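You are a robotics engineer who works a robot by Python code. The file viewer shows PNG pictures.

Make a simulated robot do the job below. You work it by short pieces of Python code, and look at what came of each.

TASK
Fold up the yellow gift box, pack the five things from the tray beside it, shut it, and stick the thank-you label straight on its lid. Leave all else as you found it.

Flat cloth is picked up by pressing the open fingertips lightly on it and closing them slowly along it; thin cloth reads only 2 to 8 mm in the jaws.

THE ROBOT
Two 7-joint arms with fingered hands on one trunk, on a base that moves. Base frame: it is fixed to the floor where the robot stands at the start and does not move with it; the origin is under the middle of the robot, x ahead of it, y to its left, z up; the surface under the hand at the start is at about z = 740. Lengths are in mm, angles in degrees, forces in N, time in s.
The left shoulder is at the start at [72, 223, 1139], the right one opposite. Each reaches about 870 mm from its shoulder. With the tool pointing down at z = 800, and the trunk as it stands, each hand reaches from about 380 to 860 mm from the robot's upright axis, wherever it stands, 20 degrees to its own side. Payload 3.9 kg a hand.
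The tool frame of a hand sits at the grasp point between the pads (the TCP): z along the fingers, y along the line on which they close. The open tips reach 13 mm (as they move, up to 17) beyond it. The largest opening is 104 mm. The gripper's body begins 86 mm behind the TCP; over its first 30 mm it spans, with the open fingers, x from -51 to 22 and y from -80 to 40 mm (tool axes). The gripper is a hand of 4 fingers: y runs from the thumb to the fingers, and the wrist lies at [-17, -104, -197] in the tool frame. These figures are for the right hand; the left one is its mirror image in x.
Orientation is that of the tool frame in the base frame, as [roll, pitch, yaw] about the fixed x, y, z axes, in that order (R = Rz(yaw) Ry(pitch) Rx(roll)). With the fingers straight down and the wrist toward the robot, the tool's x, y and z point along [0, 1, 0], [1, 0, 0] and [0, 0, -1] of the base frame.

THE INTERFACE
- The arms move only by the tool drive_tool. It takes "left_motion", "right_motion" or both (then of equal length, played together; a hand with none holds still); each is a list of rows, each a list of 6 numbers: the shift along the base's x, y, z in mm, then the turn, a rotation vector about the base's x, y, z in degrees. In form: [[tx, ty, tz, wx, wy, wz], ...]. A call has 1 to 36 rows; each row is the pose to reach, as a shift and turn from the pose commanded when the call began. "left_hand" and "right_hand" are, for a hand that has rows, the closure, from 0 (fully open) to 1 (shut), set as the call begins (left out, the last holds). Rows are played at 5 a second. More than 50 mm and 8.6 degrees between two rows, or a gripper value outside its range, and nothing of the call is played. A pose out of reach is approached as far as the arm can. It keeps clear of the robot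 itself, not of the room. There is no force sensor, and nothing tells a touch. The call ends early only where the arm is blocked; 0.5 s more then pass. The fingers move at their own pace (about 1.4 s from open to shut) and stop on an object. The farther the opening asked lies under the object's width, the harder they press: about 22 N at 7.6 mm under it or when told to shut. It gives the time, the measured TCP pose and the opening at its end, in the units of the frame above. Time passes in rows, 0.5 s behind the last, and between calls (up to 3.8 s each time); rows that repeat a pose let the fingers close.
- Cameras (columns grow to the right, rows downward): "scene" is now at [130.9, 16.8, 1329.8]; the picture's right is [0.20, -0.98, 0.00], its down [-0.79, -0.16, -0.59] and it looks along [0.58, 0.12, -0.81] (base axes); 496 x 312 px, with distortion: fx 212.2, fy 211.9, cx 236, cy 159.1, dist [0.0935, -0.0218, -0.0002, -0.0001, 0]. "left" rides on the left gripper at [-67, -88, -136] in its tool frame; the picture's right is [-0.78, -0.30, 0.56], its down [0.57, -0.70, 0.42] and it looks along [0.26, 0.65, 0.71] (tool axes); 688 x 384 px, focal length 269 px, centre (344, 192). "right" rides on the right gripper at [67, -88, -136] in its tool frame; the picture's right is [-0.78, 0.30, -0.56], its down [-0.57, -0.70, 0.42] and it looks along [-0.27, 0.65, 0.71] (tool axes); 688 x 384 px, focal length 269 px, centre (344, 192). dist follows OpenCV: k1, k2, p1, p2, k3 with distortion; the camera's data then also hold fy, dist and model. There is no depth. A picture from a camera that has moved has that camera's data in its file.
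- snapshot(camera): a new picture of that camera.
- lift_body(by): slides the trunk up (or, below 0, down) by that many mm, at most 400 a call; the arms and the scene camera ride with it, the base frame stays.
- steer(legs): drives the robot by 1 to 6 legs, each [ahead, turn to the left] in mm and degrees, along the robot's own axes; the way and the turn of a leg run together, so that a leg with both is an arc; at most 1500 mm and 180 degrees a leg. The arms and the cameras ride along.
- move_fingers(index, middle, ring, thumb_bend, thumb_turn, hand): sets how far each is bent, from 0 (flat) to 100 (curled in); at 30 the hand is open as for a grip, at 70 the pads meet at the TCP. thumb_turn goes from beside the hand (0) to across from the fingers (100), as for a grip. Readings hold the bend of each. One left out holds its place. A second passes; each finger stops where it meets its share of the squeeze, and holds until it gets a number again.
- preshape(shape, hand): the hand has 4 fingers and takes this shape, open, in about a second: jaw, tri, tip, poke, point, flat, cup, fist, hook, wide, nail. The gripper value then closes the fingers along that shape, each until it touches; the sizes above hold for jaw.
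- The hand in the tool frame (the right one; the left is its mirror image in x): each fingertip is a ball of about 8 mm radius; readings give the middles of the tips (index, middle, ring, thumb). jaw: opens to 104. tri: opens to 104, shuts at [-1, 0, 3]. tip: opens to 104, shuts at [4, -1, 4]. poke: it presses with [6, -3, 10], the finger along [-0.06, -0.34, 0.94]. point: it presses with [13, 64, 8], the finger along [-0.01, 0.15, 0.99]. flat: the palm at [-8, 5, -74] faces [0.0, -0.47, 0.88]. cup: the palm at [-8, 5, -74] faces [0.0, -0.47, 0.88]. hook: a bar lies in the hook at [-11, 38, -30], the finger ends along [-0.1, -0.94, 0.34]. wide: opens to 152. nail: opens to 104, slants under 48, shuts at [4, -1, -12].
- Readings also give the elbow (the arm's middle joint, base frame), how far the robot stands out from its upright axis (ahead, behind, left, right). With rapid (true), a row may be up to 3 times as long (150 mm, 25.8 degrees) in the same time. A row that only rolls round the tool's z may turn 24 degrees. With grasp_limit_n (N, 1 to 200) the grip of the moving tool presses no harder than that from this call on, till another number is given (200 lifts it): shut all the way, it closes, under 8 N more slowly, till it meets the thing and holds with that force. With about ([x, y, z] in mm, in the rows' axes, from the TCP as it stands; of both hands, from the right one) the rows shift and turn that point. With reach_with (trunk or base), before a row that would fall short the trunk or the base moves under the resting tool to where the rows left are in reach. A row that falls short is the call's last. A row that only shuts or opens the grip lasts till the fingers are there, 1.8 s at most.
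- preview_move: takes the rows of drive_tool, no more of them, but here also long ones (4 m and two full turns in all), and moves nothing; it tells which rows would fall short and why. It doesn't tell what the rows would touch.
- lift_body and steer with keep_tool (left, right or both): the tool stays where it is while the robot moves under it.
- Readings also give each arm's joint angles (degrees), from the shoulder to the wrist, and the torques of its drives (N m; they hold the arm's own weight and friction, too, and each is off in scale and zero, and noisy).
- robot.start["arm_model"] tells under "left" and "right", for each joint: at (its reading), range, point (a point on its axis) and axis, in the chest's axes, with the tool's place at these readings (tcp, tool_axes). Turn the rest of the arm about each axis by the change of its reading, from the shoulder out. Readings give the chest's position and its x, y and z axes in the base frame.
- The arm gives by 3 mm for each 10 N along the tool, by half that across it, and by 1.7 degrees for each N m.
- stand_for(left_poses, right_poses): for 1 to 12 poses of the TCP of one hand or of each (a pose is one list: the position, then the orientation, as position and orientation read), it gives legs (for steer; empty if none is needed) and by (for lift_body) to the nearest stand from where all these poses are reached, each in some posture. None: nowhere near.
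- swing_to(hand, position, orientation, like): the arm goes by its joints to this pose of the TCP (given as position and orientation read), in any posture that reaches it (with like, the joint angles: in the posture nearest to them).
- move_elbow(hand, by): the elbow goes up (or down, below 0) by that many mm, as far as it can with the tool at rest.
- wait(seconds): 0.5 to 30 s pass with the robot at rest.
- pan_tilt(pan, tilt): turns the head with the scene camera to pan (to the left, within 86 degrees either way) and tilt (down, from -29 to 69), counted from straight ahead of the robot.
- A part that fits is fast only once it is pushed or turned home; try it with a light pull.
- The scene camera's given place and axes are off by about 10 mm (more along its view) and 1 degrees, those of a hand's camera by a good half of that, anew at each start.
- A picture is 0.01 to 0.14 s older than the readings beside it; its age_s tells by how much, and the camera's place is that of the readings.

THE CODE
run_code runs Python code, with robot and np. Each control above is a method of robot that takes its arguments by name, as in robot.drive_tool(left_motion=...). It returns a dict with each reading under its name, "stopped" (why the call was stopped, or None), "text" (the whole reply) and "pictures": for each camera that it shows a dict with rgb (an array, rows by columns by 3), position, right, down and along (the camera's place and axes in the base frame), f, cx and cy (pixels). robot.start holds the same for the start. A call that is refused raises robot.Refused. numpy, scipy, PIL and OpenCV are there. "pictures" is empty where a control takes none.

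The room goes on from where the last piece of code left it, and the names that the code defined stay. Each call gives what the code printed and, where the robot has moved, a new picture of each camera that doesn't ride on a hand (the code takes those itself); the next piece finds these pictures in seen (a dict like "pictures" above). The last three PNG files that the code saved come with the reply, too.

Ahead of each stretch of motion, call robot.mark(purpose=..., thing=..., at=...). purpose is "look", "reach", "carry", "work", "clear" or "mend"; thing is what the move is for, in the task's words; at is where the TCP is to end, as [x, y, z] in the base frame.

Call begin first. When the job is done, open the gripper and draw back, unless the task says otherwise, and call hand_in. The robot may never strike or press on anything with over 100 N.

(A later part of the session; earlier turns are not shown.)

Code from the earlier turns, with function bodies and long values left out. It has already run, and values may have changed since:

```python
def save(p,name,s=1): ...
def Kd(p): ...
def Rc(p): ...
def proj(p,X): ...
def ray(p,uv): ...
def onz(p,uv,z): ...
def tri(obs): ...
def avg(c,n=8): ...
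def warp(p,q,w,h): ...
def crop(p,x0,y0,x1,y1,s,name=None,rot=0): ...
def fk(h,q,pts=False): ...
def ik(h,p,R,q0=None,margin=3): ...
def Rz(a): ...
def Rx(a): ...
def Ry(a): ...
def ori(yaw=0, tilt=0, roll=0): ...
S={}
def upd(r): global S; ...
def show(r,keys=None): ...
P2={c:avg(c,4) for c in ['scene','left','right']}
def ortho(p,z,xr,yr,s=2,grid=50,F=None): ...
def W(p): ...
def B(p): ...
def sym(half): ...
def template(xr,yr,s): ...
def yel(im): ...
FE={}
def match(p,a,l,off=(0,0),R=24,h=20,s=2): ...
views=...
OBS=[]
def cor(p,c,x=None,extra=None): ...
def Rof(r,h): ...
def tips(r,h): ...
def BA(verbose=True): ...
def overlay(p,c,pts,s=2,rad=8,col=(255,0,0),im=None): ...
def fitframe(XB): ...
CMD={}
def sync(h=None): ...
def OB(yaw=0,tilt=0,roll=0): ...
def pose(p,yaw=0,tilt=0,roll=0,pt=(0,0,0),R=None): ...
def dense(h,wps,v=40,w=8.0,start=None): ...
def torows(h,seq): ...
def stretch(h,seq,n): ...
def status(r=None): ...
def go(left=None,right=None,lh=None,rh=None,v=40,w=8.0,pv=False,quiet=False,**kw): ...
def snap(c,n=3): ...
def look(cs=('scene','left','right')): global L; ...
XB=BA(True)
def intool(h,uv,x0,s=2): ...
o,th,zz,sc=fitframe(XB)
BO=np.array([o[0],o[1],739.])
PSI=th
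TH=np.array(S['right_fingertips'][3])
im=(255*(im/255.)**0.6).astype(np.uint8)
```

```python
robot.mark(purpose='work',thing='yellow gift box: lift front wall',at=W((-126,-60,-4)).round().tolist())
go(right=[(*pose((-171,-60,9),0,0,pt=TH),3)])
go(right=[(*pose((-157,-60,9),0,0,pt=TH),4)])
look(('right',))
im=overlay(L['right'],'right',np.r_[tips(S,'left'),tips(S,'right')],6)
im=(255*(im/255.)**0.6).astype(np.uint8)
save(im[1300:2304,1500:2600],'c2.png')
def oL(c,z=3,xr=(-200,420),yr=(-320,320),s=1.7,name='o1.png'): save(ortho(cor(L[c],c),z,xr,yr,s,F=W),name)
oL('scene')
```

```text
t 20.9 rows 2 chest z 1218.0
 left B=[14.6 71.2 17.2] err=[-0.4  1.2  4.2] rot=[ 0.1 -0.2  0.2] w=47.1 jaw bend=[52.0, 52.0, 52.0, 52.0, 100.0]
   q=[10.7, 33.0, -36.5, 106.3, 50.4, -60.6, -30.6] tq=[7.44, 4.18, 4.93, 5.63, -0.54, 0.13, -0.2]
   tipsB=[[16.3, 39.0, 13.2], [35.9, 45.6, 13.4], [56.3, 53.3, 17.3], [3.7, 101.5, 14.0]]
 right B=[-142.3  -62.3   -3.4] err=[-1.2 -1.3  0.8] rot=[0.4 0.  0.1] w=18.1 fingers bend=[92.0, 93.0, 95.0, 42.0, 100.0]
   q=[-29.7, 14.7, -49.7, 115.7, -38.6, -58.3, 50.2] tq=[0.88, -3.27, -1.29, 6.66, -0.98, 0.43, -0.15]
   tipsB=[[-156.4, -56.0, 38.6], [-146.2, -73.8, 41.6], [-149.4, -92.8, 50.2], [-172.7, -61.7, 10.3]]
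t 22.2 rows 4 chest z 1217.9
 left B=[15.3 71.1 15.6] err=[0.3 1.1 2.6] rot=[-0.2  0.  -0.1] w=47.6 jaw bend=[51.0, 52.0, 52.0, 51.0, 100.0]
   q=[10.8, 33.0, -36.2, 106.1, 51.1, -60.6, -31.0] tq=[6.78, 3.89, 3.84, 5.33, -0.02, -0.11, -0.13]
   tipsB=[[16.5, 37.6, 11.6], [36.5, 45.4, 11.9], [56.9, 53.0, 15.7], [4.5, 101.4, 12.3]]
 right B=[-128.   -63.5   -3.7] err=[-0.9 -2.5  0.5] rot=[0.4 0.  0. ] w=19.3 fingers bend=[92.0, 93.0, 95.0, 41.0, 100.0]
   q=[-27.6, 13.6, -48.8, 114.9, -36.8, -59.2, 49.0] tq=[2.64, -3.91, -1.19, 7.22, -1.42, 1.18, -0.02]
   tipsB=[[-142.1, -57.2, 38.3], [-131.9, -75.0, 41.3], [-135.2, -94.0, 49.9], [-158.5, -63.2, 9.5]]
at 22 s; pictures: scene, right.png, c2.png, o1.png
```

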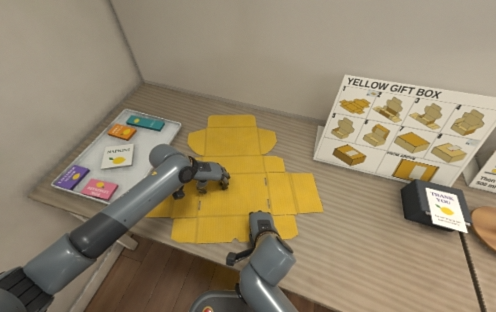

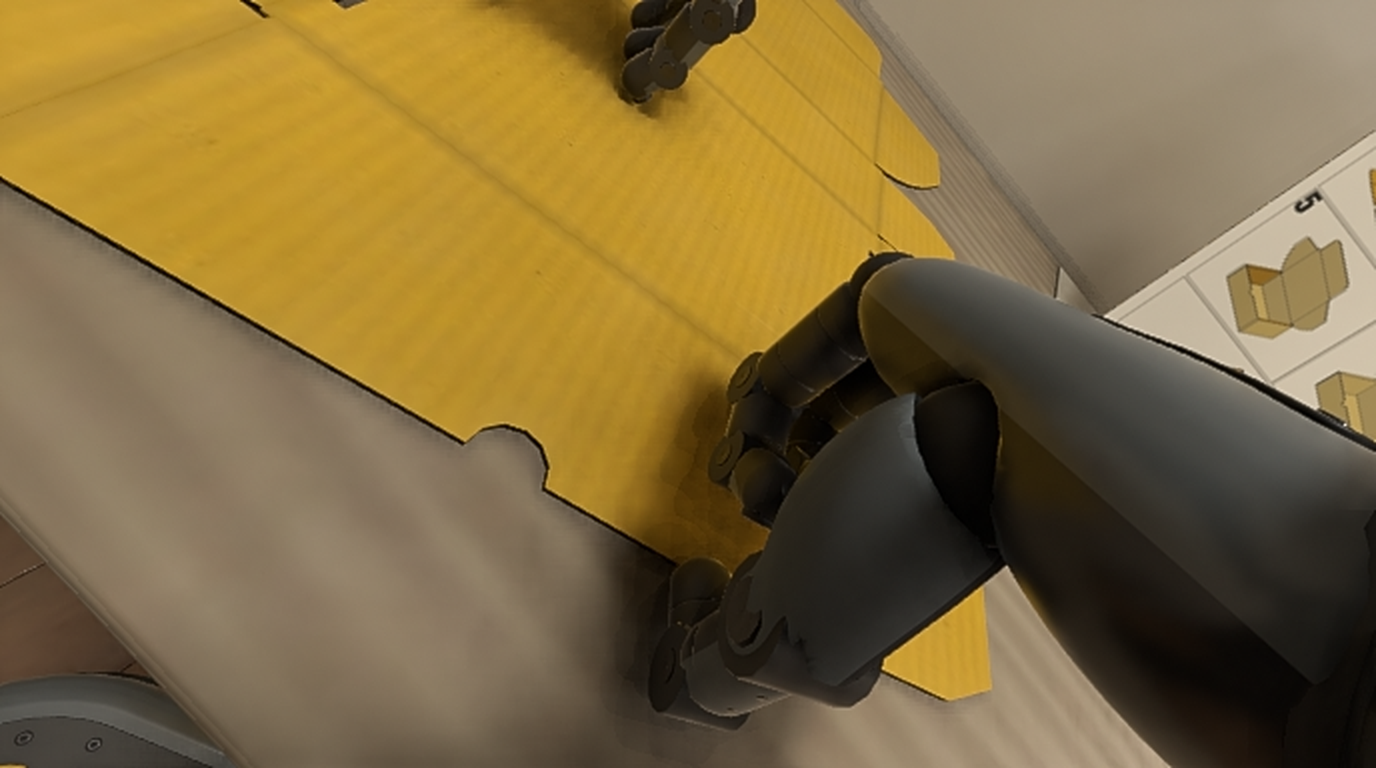

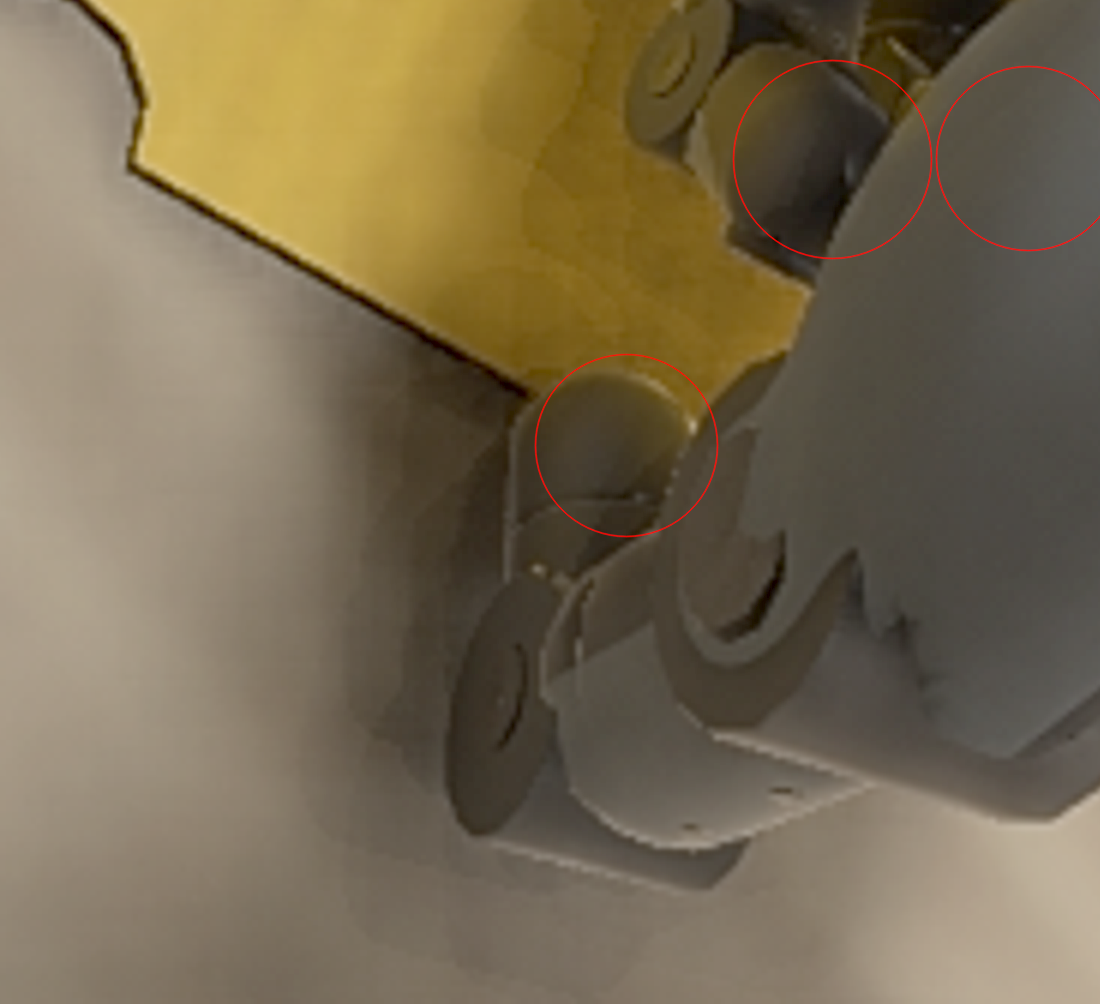

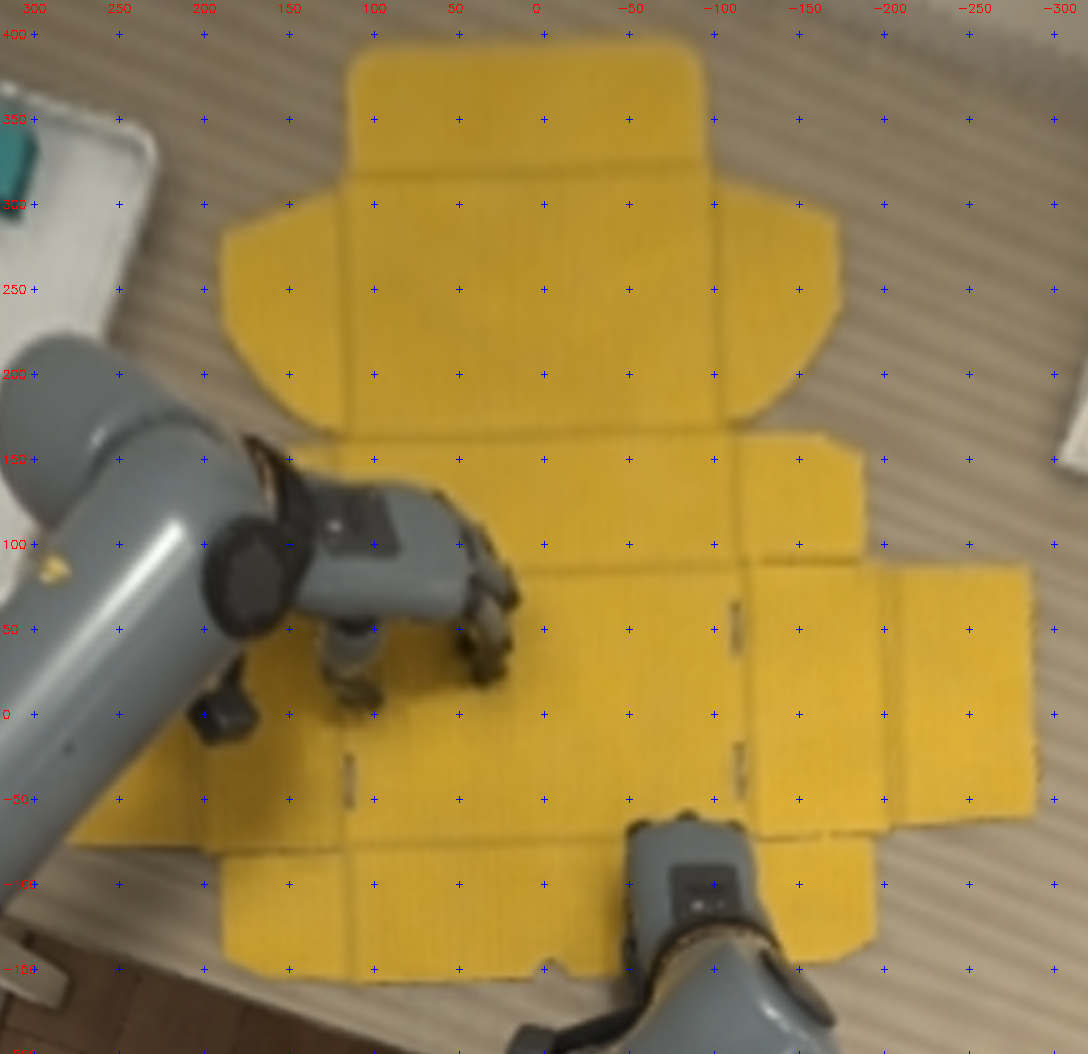

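```python
go(right=[(*pose((-155.5,-60,15),0,0,pt=TH),3),(*pose((-152,-60,29),0,0,pt=TH),5)])
look(('right',))
def zoomR(h='right',box=(1500,1100,2600,2304),name='c2.png'):
    im=overlay(L[h],h,np.r_[tips(S,'left'),tips(S,'right')],6)
    im=(255*(im/255.)**0.6).astype(np.uint8); save(im[box[1]:box[3],box[0]:box[2]],name)
zoomR()
```

```text
t 23.9 rows 6 chest z 1217.6
 left B=[15.6 70.9 15.4] err=[0.6 0.9 2.4] rot=[-0.4 -0.   0.1] w=47.7 jaw bend=[52.0, 52.0, 52.0, 50.0, 99.0]
   q=[10.7, 33.0, -36.2, 106.1, 51.3, -60.5, -31.1] tq=[6.59, 4.39, 4.01, 5.22, -0.14, -0.27, -0.19]
   tipsB=[[17.2, 38.6, 11.8], [36.8, 45.2, 11.8], [57.2, 52.9, 15.6], [3.6, 100.9, 13.5]]
 right B=[-122.7  -62.8   16.5] err=[-0.6 -1.8  0.7] rot=[ 0.4 -0.1  0.1] w=18.2 fingers bend=[92.0, 93.0, 95.0, 42.0, 100.0]
   q=[-26.6, 13.5, -49.2, 117.9, -35.7, -62.6, 47.2] tq=[1.97, -3.88, -1.4, 7.72, -1.08, 0.54, -0.15]
   tipsB=[[-136.9, -56.5, 58.5], [-126.7, -74.3, 61.5], [-129.9, -93.3, 70.1], [-153.1, -62.3, 28.9]]
at 24 s; pictures: scene, right.png, c2.png
```

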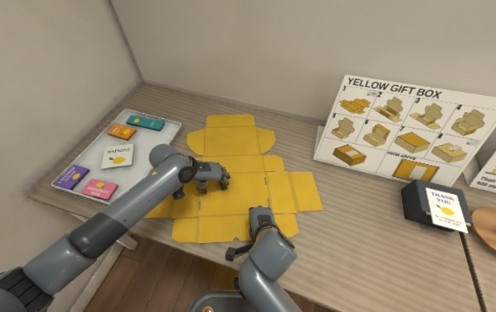

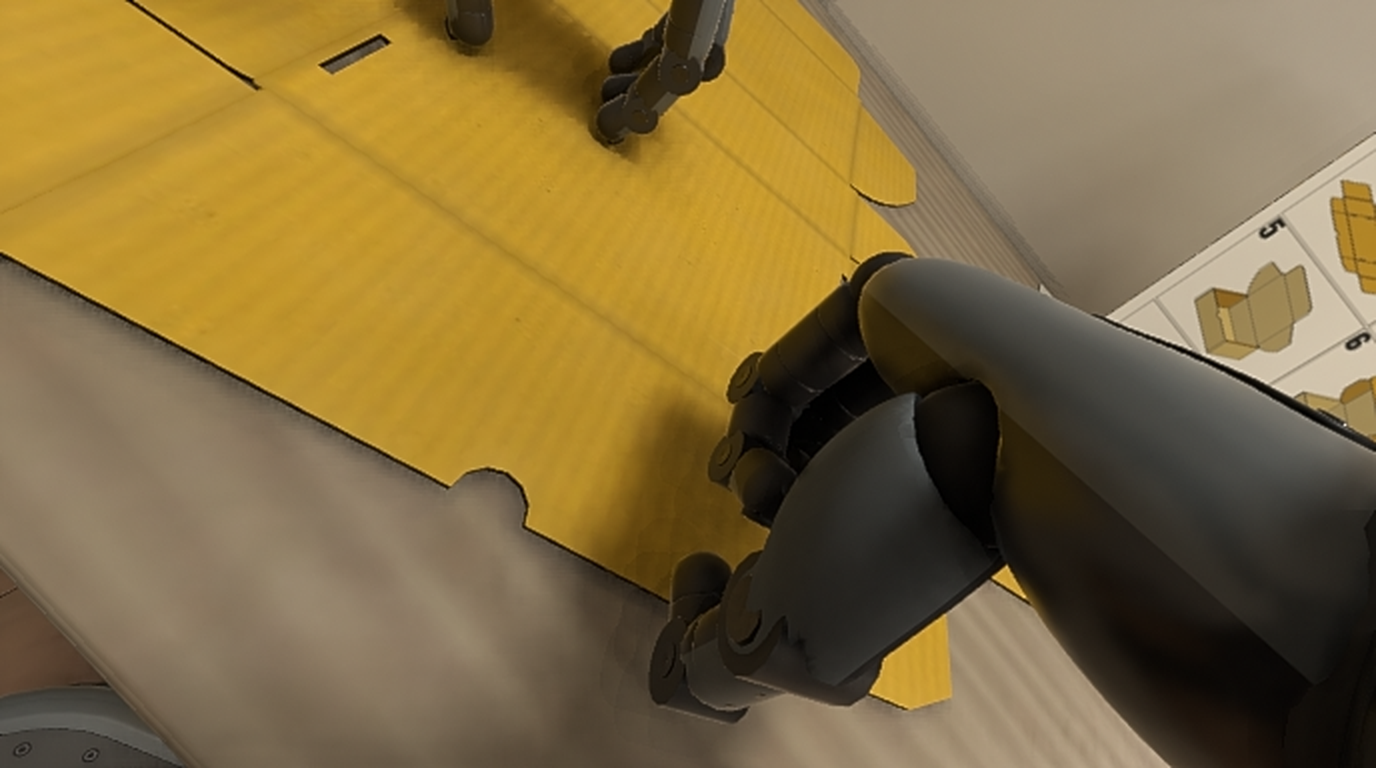

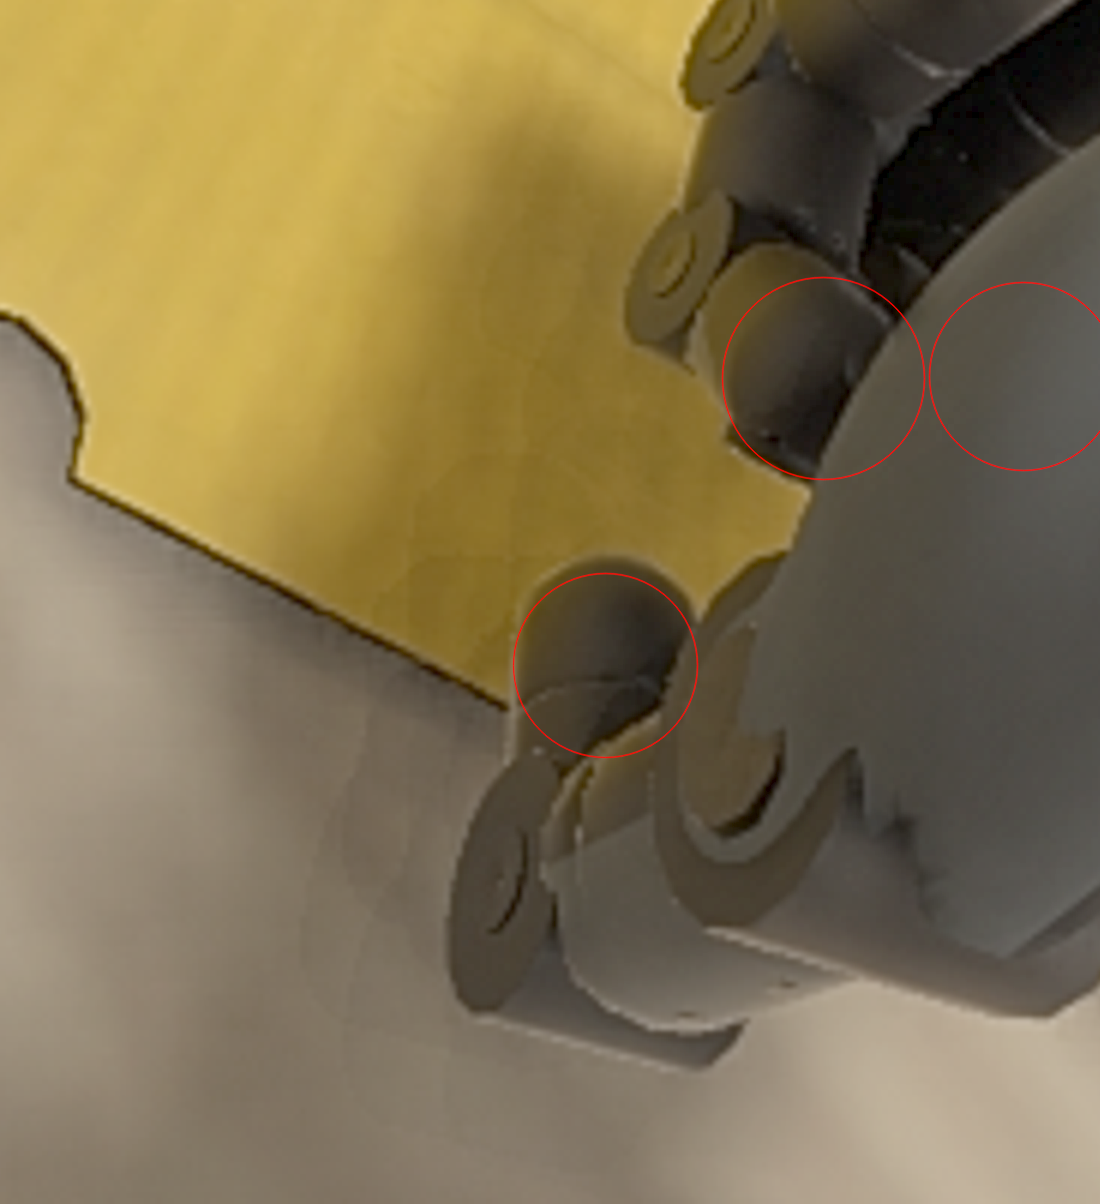

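```python
SC=1.008
def reframe(names=None,cams=('scene','left','right'),R=16,thr=0.9,apply=True):
    global BO,PSI
    A=[];Y=[];tag=[]
    for c in cams:
        q=cor(L[c],c)
        for n,(a,l) in FE.items():
            if names and n not in names: continue
            m=match(q,a,l,R=R)
            if m and m[1]>(0.72 if n[:2]=='sl' else thr): A.append((a*SC,l*SC)); Y.append(W(m[2])[:2]); tag.append(c[0]+':'+n)
    A=np.array(A);Y=np.array(Y); keep=np.ones(len(A),bool)
    for it in range(4):
        a=A[keep]-A[keep].mean(0); y=Y[keep]-Y[keep].mean(0); th=np.arctan2((a[:,0]*y[:,1]-a[:,1]*y[:,0]).sum(),(a*y).sum())
        R_=Rz(np.degrees(th))[:2,:2]; o=Y[keep].mean(0)-R_@A[keep].mean(0); e=np.linalg.norm(Y-A@R_.T-o,axis=1); keep=e<max(2.5,2*np.median(e))
    print('frame shift',B([*o,739])[:2].round(1),'turn',round(np.degrees(th)-PSI,2),'n',keep.sum(),'of',len(A),'rms',np.sqrt(np.mean(e[keep]**2)).round(2))
    if apply: BO=np.array([o[0],o[1],BO[2]]); PSI=np.degrees(th)
reframe(R=22); reframe(R=8); print(BO,PSI)
q=cor(P2['scene'],'scene')
E=onz(q,np.array([[85,592],[480,712],[700,795],[1000,912]])/3,739); print('edge',E.round(),B(E).round())
status(); print(B(S['left_elbow']).round(),B(S['right_elbow']).round())
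oL('scene',0,(-330,420),(-400,500),1.5)
```

```text
frame shift [6.6 0.3] turn 2.51 n 25 of 29 rms 1.4
frame shift [ 0. -0.] turn 0.07 n 25 of 27 rms 1.26
[575.06234551 401.69701175 739.        ] 12.244860195225195
edge [[ 456. 1051.  739.]
 [ 395.  596.  739.]
 [ 357.  366.  739.]
 [ 317.  103.  739.]] [[  21.  659.    0.]
 [-134.  228.    0.]
 [-221.   12.    0.]
 [-316. -237.    0.]]
 left B=[12.1 70.1 15.4] err=[0.6 0.8 2.4] rot=[-0.4 -0.   0.1] w=47.7 jaw bend=[52.0, 52.0, 52.0, 50.0, 99.0]
   q=[10.7, 33.0, -36.2, 106.1, 51.3, -60.5, -31.1] tq=[6.59, 4.39, 4.01, 5.22, -0.14, -0.27, -0.19]
   tipsB=[[12.2, 37.8, 11.8], [32.1, 43.5, 11.8], [52.9, 50.3, 15.6], [1.5, 100.6, 13.5]]
 right B=[-132.1  -57.2   16.5] err=[-0.7 -1.8  0.7] rot=[ 0.4 -0.1  0.1] w=18.2 fingers bend=[92.0, 93.0, 95.0, 42.0, 100.0]
   q=[-26.6, 13.5, -49.2, 117.9, -35.7, -62.6, 47.2] tq=[1.97, -3.88, -1.4, 7.72, -1.08, 0.54, -0.15]
   tipsB=[[-146.0, -50.3, 58.5], [-136.6, -68.5, 61.5], [-140.7, -87.3, 70.1], [-162.5, -55.3, 28.9]]
[-295.  369.  237.] [-535. -243.  217.]
at 24 s; pictures: o1.png
```

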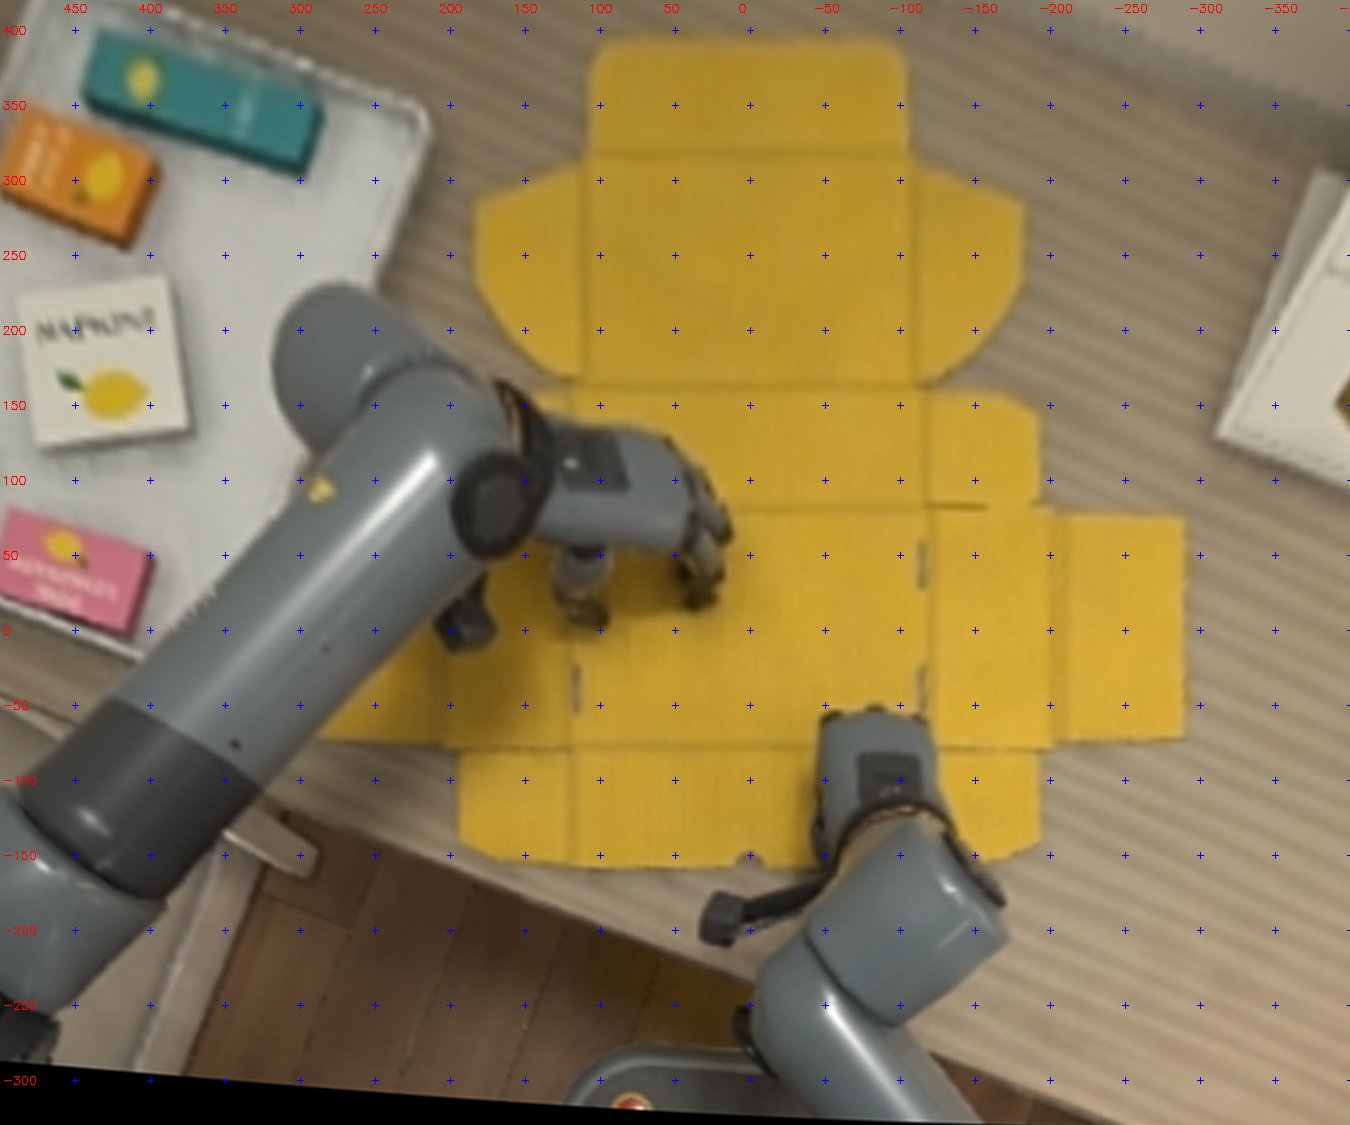

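```python
robot.mark(purpose='mend',thing='yellow gift box: front wall edge, second try with a steeper nail',at=W((-140,48,22)).round().tolist())
go(right=[pose((-174,48,42),0,12,pt=TH)],v=30,quiet=True)
upd(robot.move_fingers(thumb_bend=54,hand='right')); print(S['right_fingertips'],S['right_bend'])
TH=np.array(S['right_fingertips'][3]); status()
```

```text
[[6.6, -14.1, -42.0], [-11.2, -3.9, -45.1], [-30.1, -7.2, -53.8], [0.2, -24.4, -1.1]] [92.0, 93.0, 95.0, 47.0, 100.0]
 left B=[11.8 69.  16.3] err=[ 0.4 -0.3  3.3] rot=[-0.2  0.2  0.1] w=46.8 jaw bend=[52.0, 52.0, 52.0, 53.0, 100.0]
   q=[10.9, 32.9, -36.4, 106.1, 50.9, -60.8, -30.6] tq=[7.25, 4.66, 4.58, 4.61, -0.59, -0.09, -0.25]
   tipsB=[[12.0, 36.7, 12.6], [31.9, 42.4, 12.5], [52.6, 49.1, 16.2], [2.6, 100.1, 12.7]]
 right B=[-143.9   45.9   34.8] err=[-1.9 -1.1 -0.5] rot=[ 0.  -0.1  0.1] w=27.6 fingers bend=[92.0, 93.0, 95.0, 47.0, 100.0]
   q=[-20.6, 11.5, -65.1, 107.1, -57.0, -63.0, 67.7] tq=[0.83, -5.27, -2.13, 7.36, -1.31, 0.47, -0.12]
   tipsB=[[-166.5, 52.4, 72.9], [-157.2, 34.7, 78.1], [-162.2, 15.8, 85.9], [-168.0, 46.0, 30.8]]
at 27 s; pictures: scene
```

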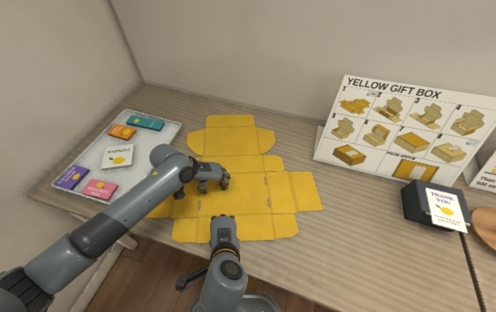

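```python
r=robot.snapshot(camera='right'); print([k for k in r.keys()]); print(r.get('right_fingertips'),r.get('right_bend'),r.get('time_s'))
if 'right_fingertips' in r: upd(r)
look(('right',)); zoomR()
```

```text
['stopped', 'text', 'taken', 'pictures']
None None None
at 27 s; pictures: right.png, c2.png
```

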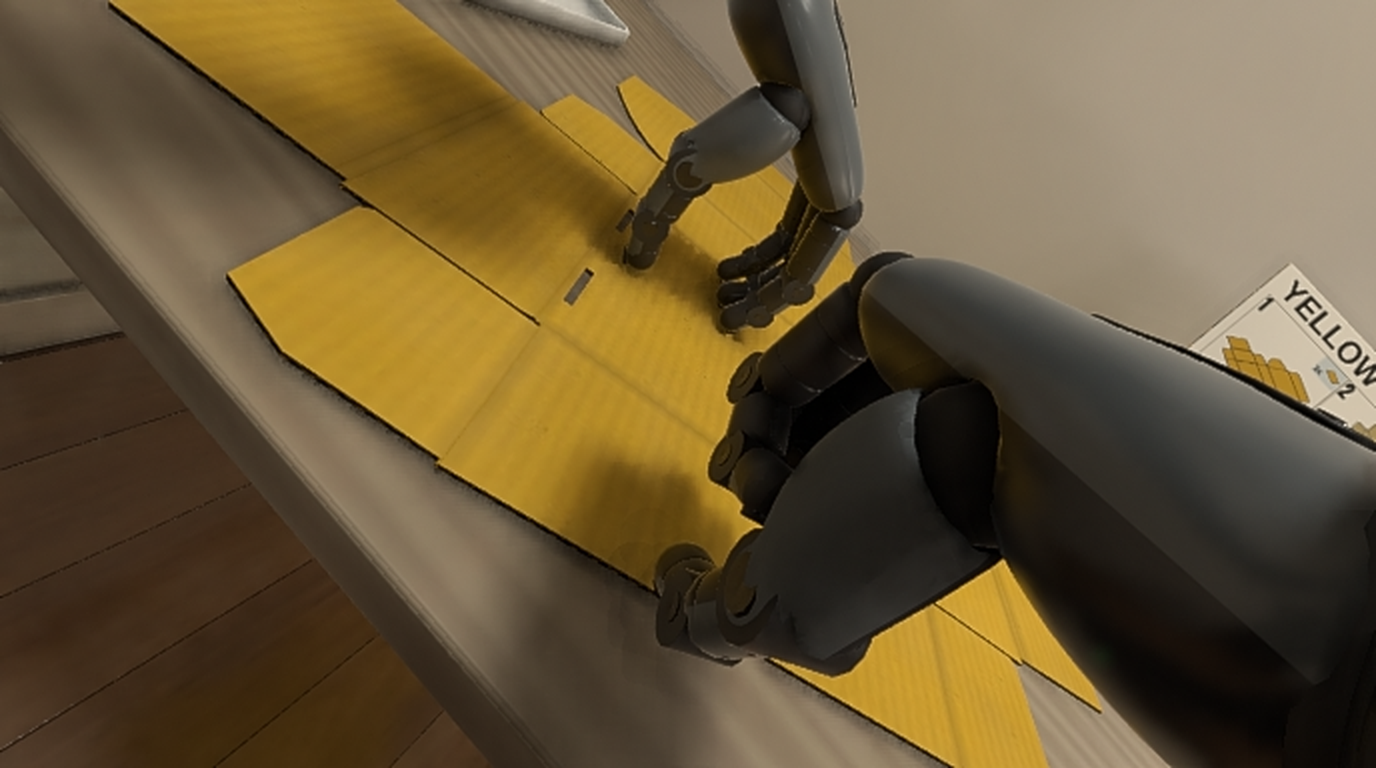

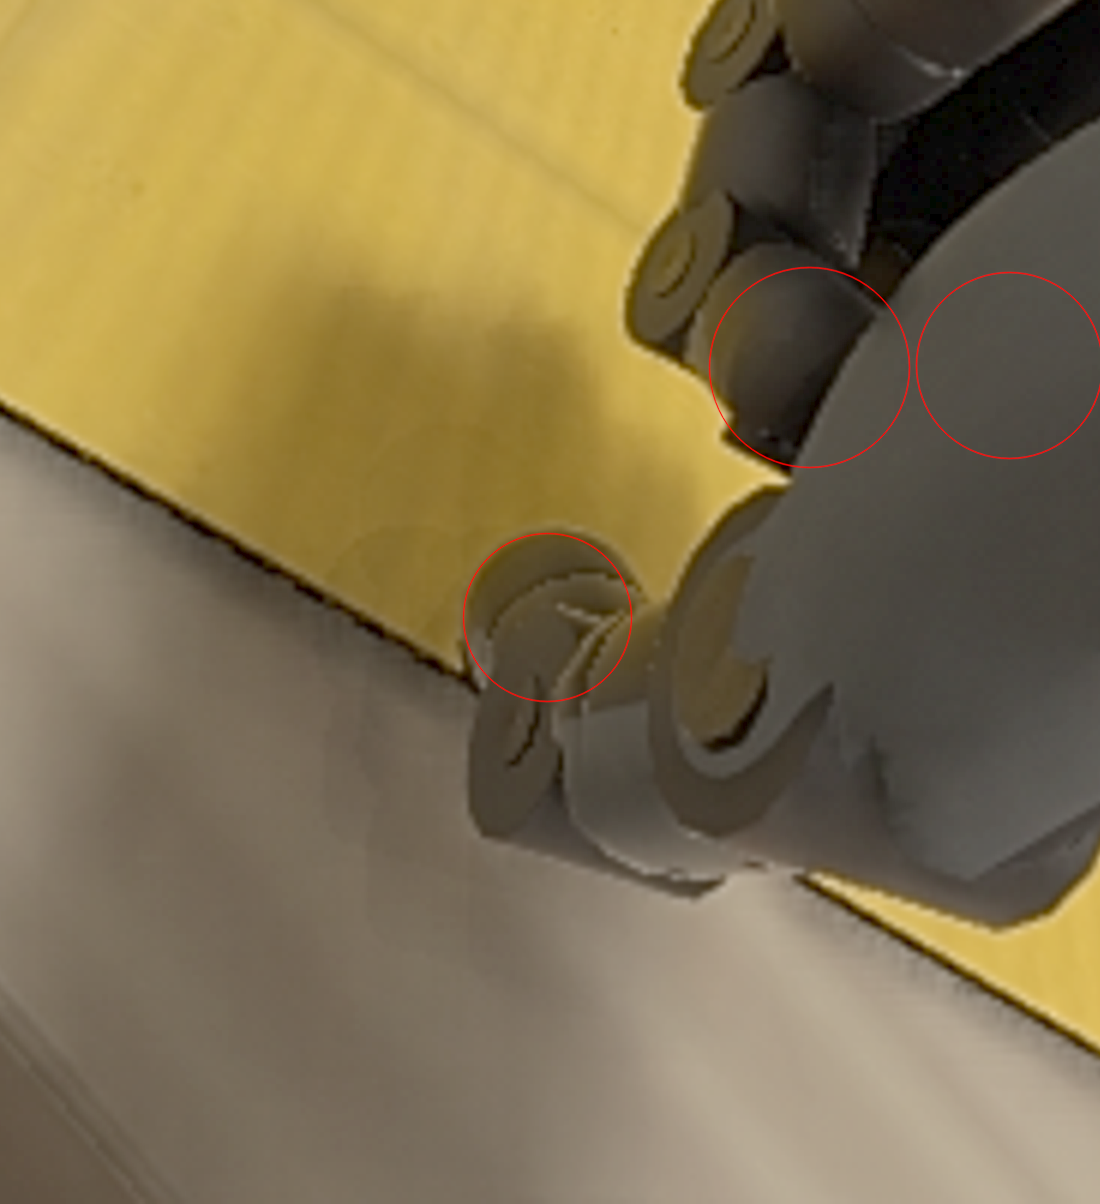

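```python
for x0 in(7,9): print(intool('right',((522+1500)/3,(725+1100)/3),x0))
pl=CMD['left']
go(right=[(*pose((-168,49,16),0,-3,pt=TH),10),(*pose((-166,49,10.5),0,-3,pt=TH),3)],left=[(pl[0]+[0,0,-2.5],pl[1])],w=6)
print(S['right_fingertips'])
```

```text
[  7.  -39.9 -15.1]
[  9.  -41.3 -18.8]
t 28.6 rows 5 chest z 1218.3
 left B=[11.9 68.7 16.1] err=[ 0.4 -0.5  5.6] rot=[-0.   0.1  0.1] w=47.1 jaw bend=[52.0, 52.0, 52.0, 52.0, 100.0]
   q=[11.0, 32.9, -36.4, 106.0, 50.9, -60.9, -30.6] tq=[6.33, 5.31, 3.99, 3.71, -0.59, -0.23, -0.29]
   tipsB=[[12.0, 36.5, 12.3], [31.9, 42.2, 12.3], [52.7, 48.9, 16.0], [2.7, 99.9, 12.6]]
 right B=[-142.9   48.6   10.1] err=[-1.2 -0.2  2. ] rot=[ 0.2  0.3 -0. ] w=29.9 fingers bend=[92.0, 93.0, 95.0, 46.0, 100.0]
   q=[-9.9, 10.7, -65.4, 107.2, -33.2, -76.2, 61.7] tq=[2.54, -4.55, -0.22, 4.58, -0.55, 0.2, -0.2]
   tipsB=[[-154.6, 55.1, 52.9], [-144.2, 37.3, 55.3], [-147.0, 18.3, 64.1], [-170.3, 48.9, 11.1]]
[[6.6, -14.1, -42.0], [-11.2, -3.9, -45.1], [-30.1, -7.2, -53.8], [0.3, -27.4, 0.6]]
at 29 s; pictures: scene
```

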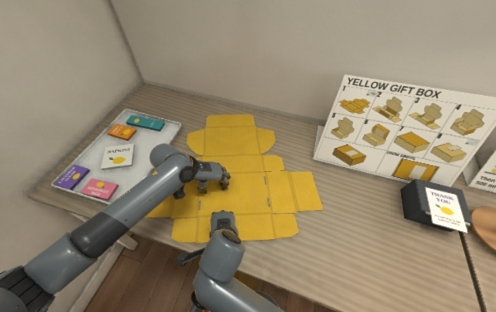

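```python
def rel(h,d,R=None): return (CMD[h][0]+Rz(PSI)@np.array(d,float),CMD[h][1] if R is None else R)
robot.mark(purpose='work',thing='yellow gift box: lift front wall',at=W((-120,49,25)).round().tolist())
go(right=[(*rel('right',(16,0,1)),4)])
print(S['right_fingertips'])
look(('right',)); zoomR()
```

```text
t 30.1 rows 5 chest z 1217.7
 left B=[12.  68.9 16.3] err=[ 0.6 -0.4  5.8] rot=[-0.4 -0.   0. ] w=46.4 jaw bend=[52.0, 52.0, 52.0, 52.0, 100.0]
   q=[10.8, 32.9, -36.3, 105.9, 51.3, -60.4, -31.1] tq=[5.74, 4.91, 3.86, 3.78, -0.67, -0.28, -0.23]
   tipsB=[[12.1, 36.6, 12.7], [32.0, 42.3, 12.7], [52.8, 49.0, 16.5], [2.9, 100.1, 12.6]]
 right B=[-128.    49.4   11.3] err=[-2.3  0.6  2.2] rot=[0.1 0.4 0.1] w=32.1 fingers bend=[92.0, 93.0, 95.0, 44.0, 100.0]
   q=[-4.5, 11.9, -66.1, 106.2, -28.9, -77.8, 64.0] tq=[4.09, -4.22, 0.87, 5.21, -1.18, 0.33, -0.18]
   tipsB=[[-139.6, 55.9, 54.1], [-129.2, 38.1, 56.5], [-132.0, 19.2, 65.4], [-159.8, 48.1, 13.0]]
[[6.6, -14.1, -42.0], [-11.2, -3.9, -45.1], [-30.1, -7.2, -53.8], [-1.2, -31.8, 0.2]]
at 30 s; pictures: scene, right.png, c2.png
```

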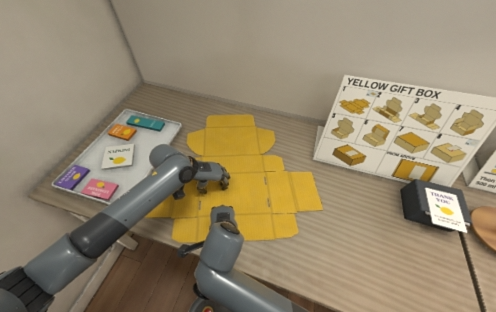

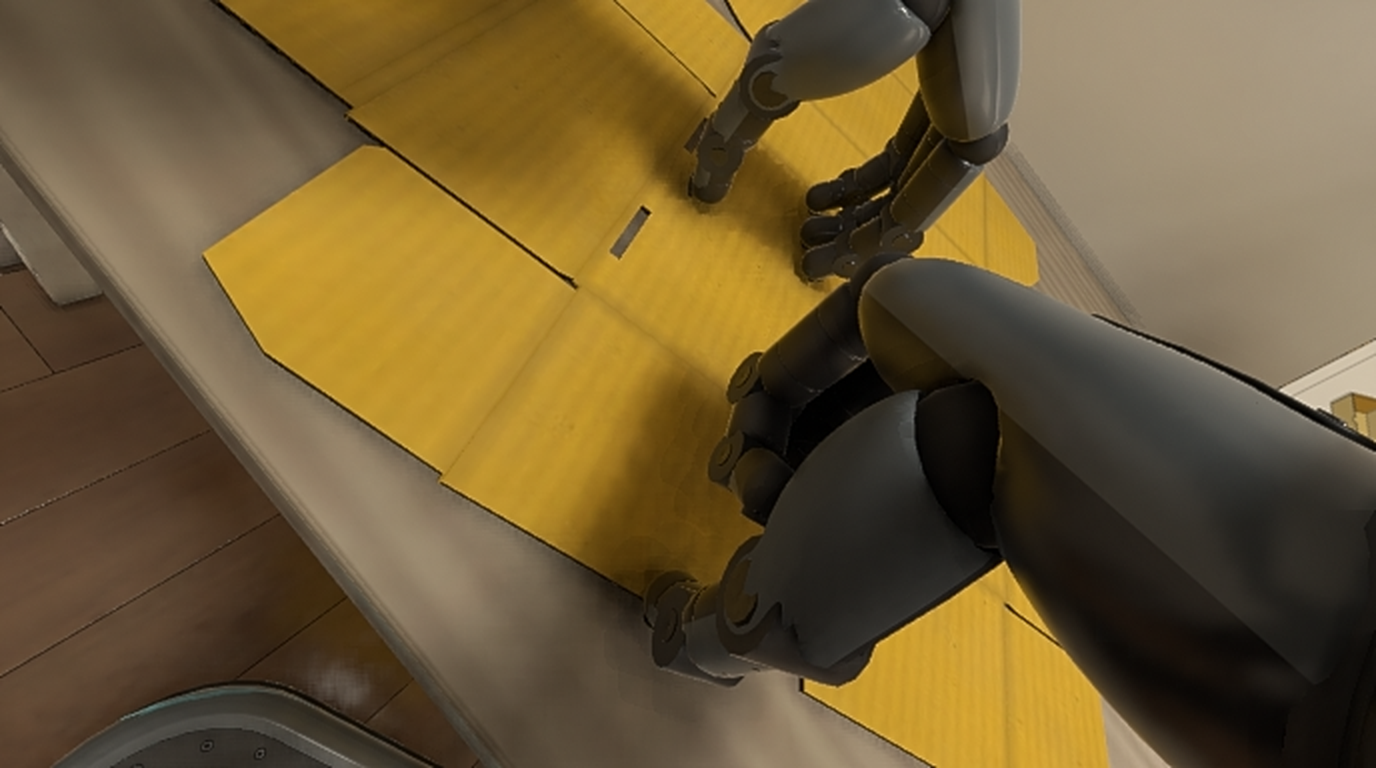

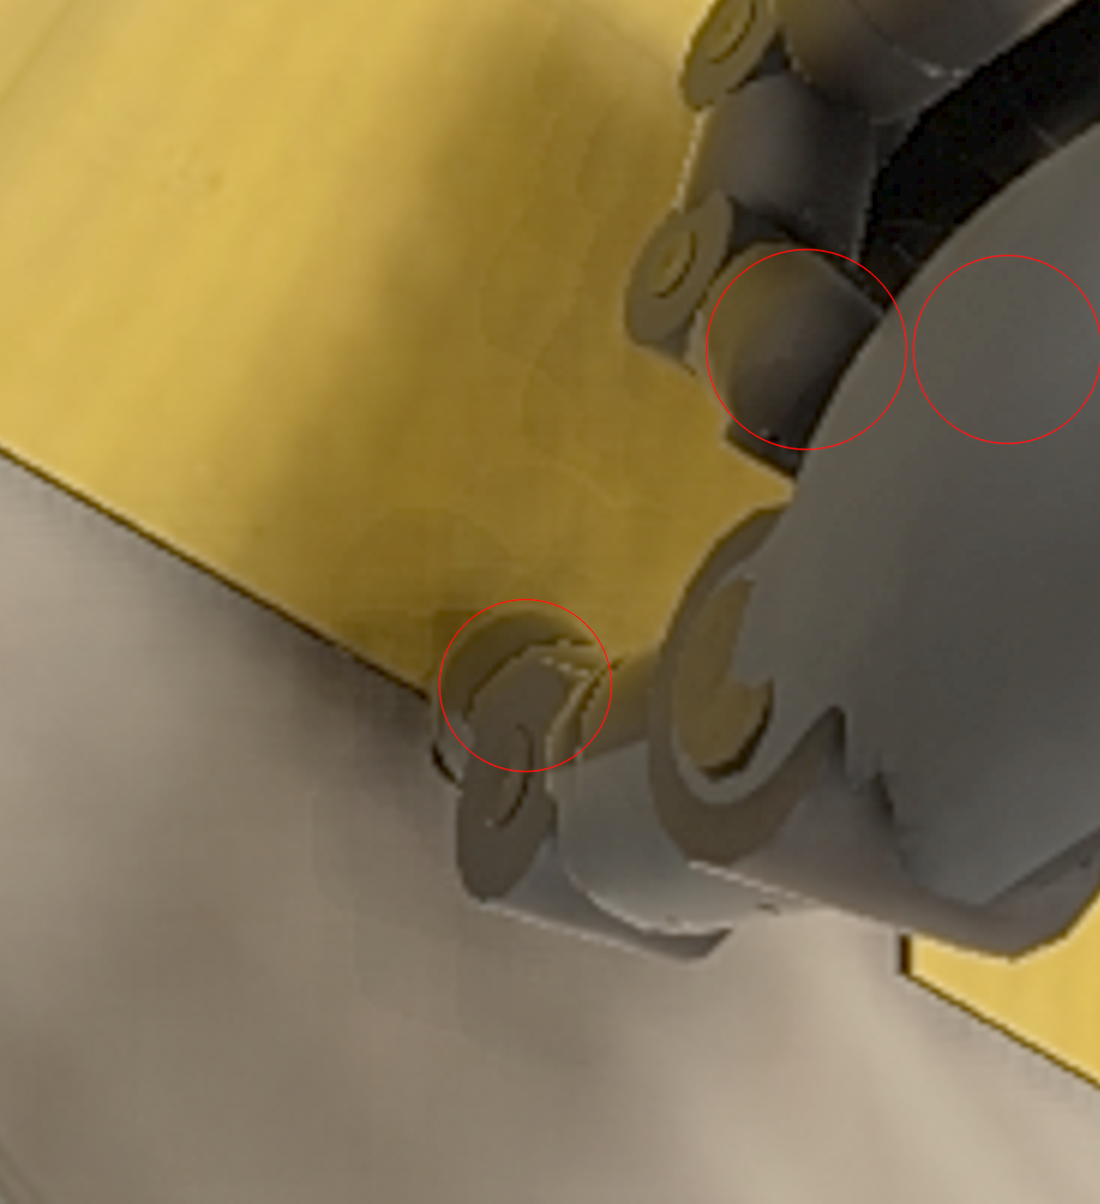

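```python
go(right=[(*rel('right',(7,0,0.5)),4),(*rel('right',(9,0,7)),8),(*rel('right',(12,0,15)),9),(*rel('right',(15,0,23)),9)])
print(S['right_fingertips'])
look(('right','left')); zoomR()
```

```text
t 31.5 rows 5 chest z 1218.7
 left B=[11.8 68.6 17. ] err=[ 0.4 -0.7  6.5] rot=[ 0.1  0.  -0.1] w=46.0 jaw bend=[52.0, 52.0, 52.0, 54.0, 100.0]
   q=[11.1, 32.9, -36.4, 105.9, 50.8, -60.8, -30.8] tq=[5.45, 4.88, 3.13, 3.48, -0.03, -0.45, -0.2]
   tipsB=[[11.9, 36.3, 13.1], [31.8, 41.9, 13.1], [52.6, 48.6, 16.9], [2.9, 100.0, 14.2]]
 right B=[-111.5   47.6   32.7] err=[-0.8 -1.2  0.6] rot=[ 0.  -0.1  0.1] w=30.5 fingers bend=[92.0, 93.0, 95.0, 46.0, 100.0]
   q=[0.2, 12.9, -66.5, 108.8, -25.1, -81.8, 64.4] tq=[4.8, -5.34, 0.37, 7.09, -1.26, 0.51, -0.11]
   tipsB=[[-123.5, 54.2, 75.4], [-113.1, 36.4, 77.9], [-115.9, 17.5, 86.8], [-139.8, 47.1, 33.6]]
[[6.6, -14.1, -42.0], [-11.2, -3.9, -45.1], [-30.1, -7.2, -53.8], [-0.5, -28.3, 0.5]]
at 31 s; pictures: scene, right.png, left.png, c2.png
```

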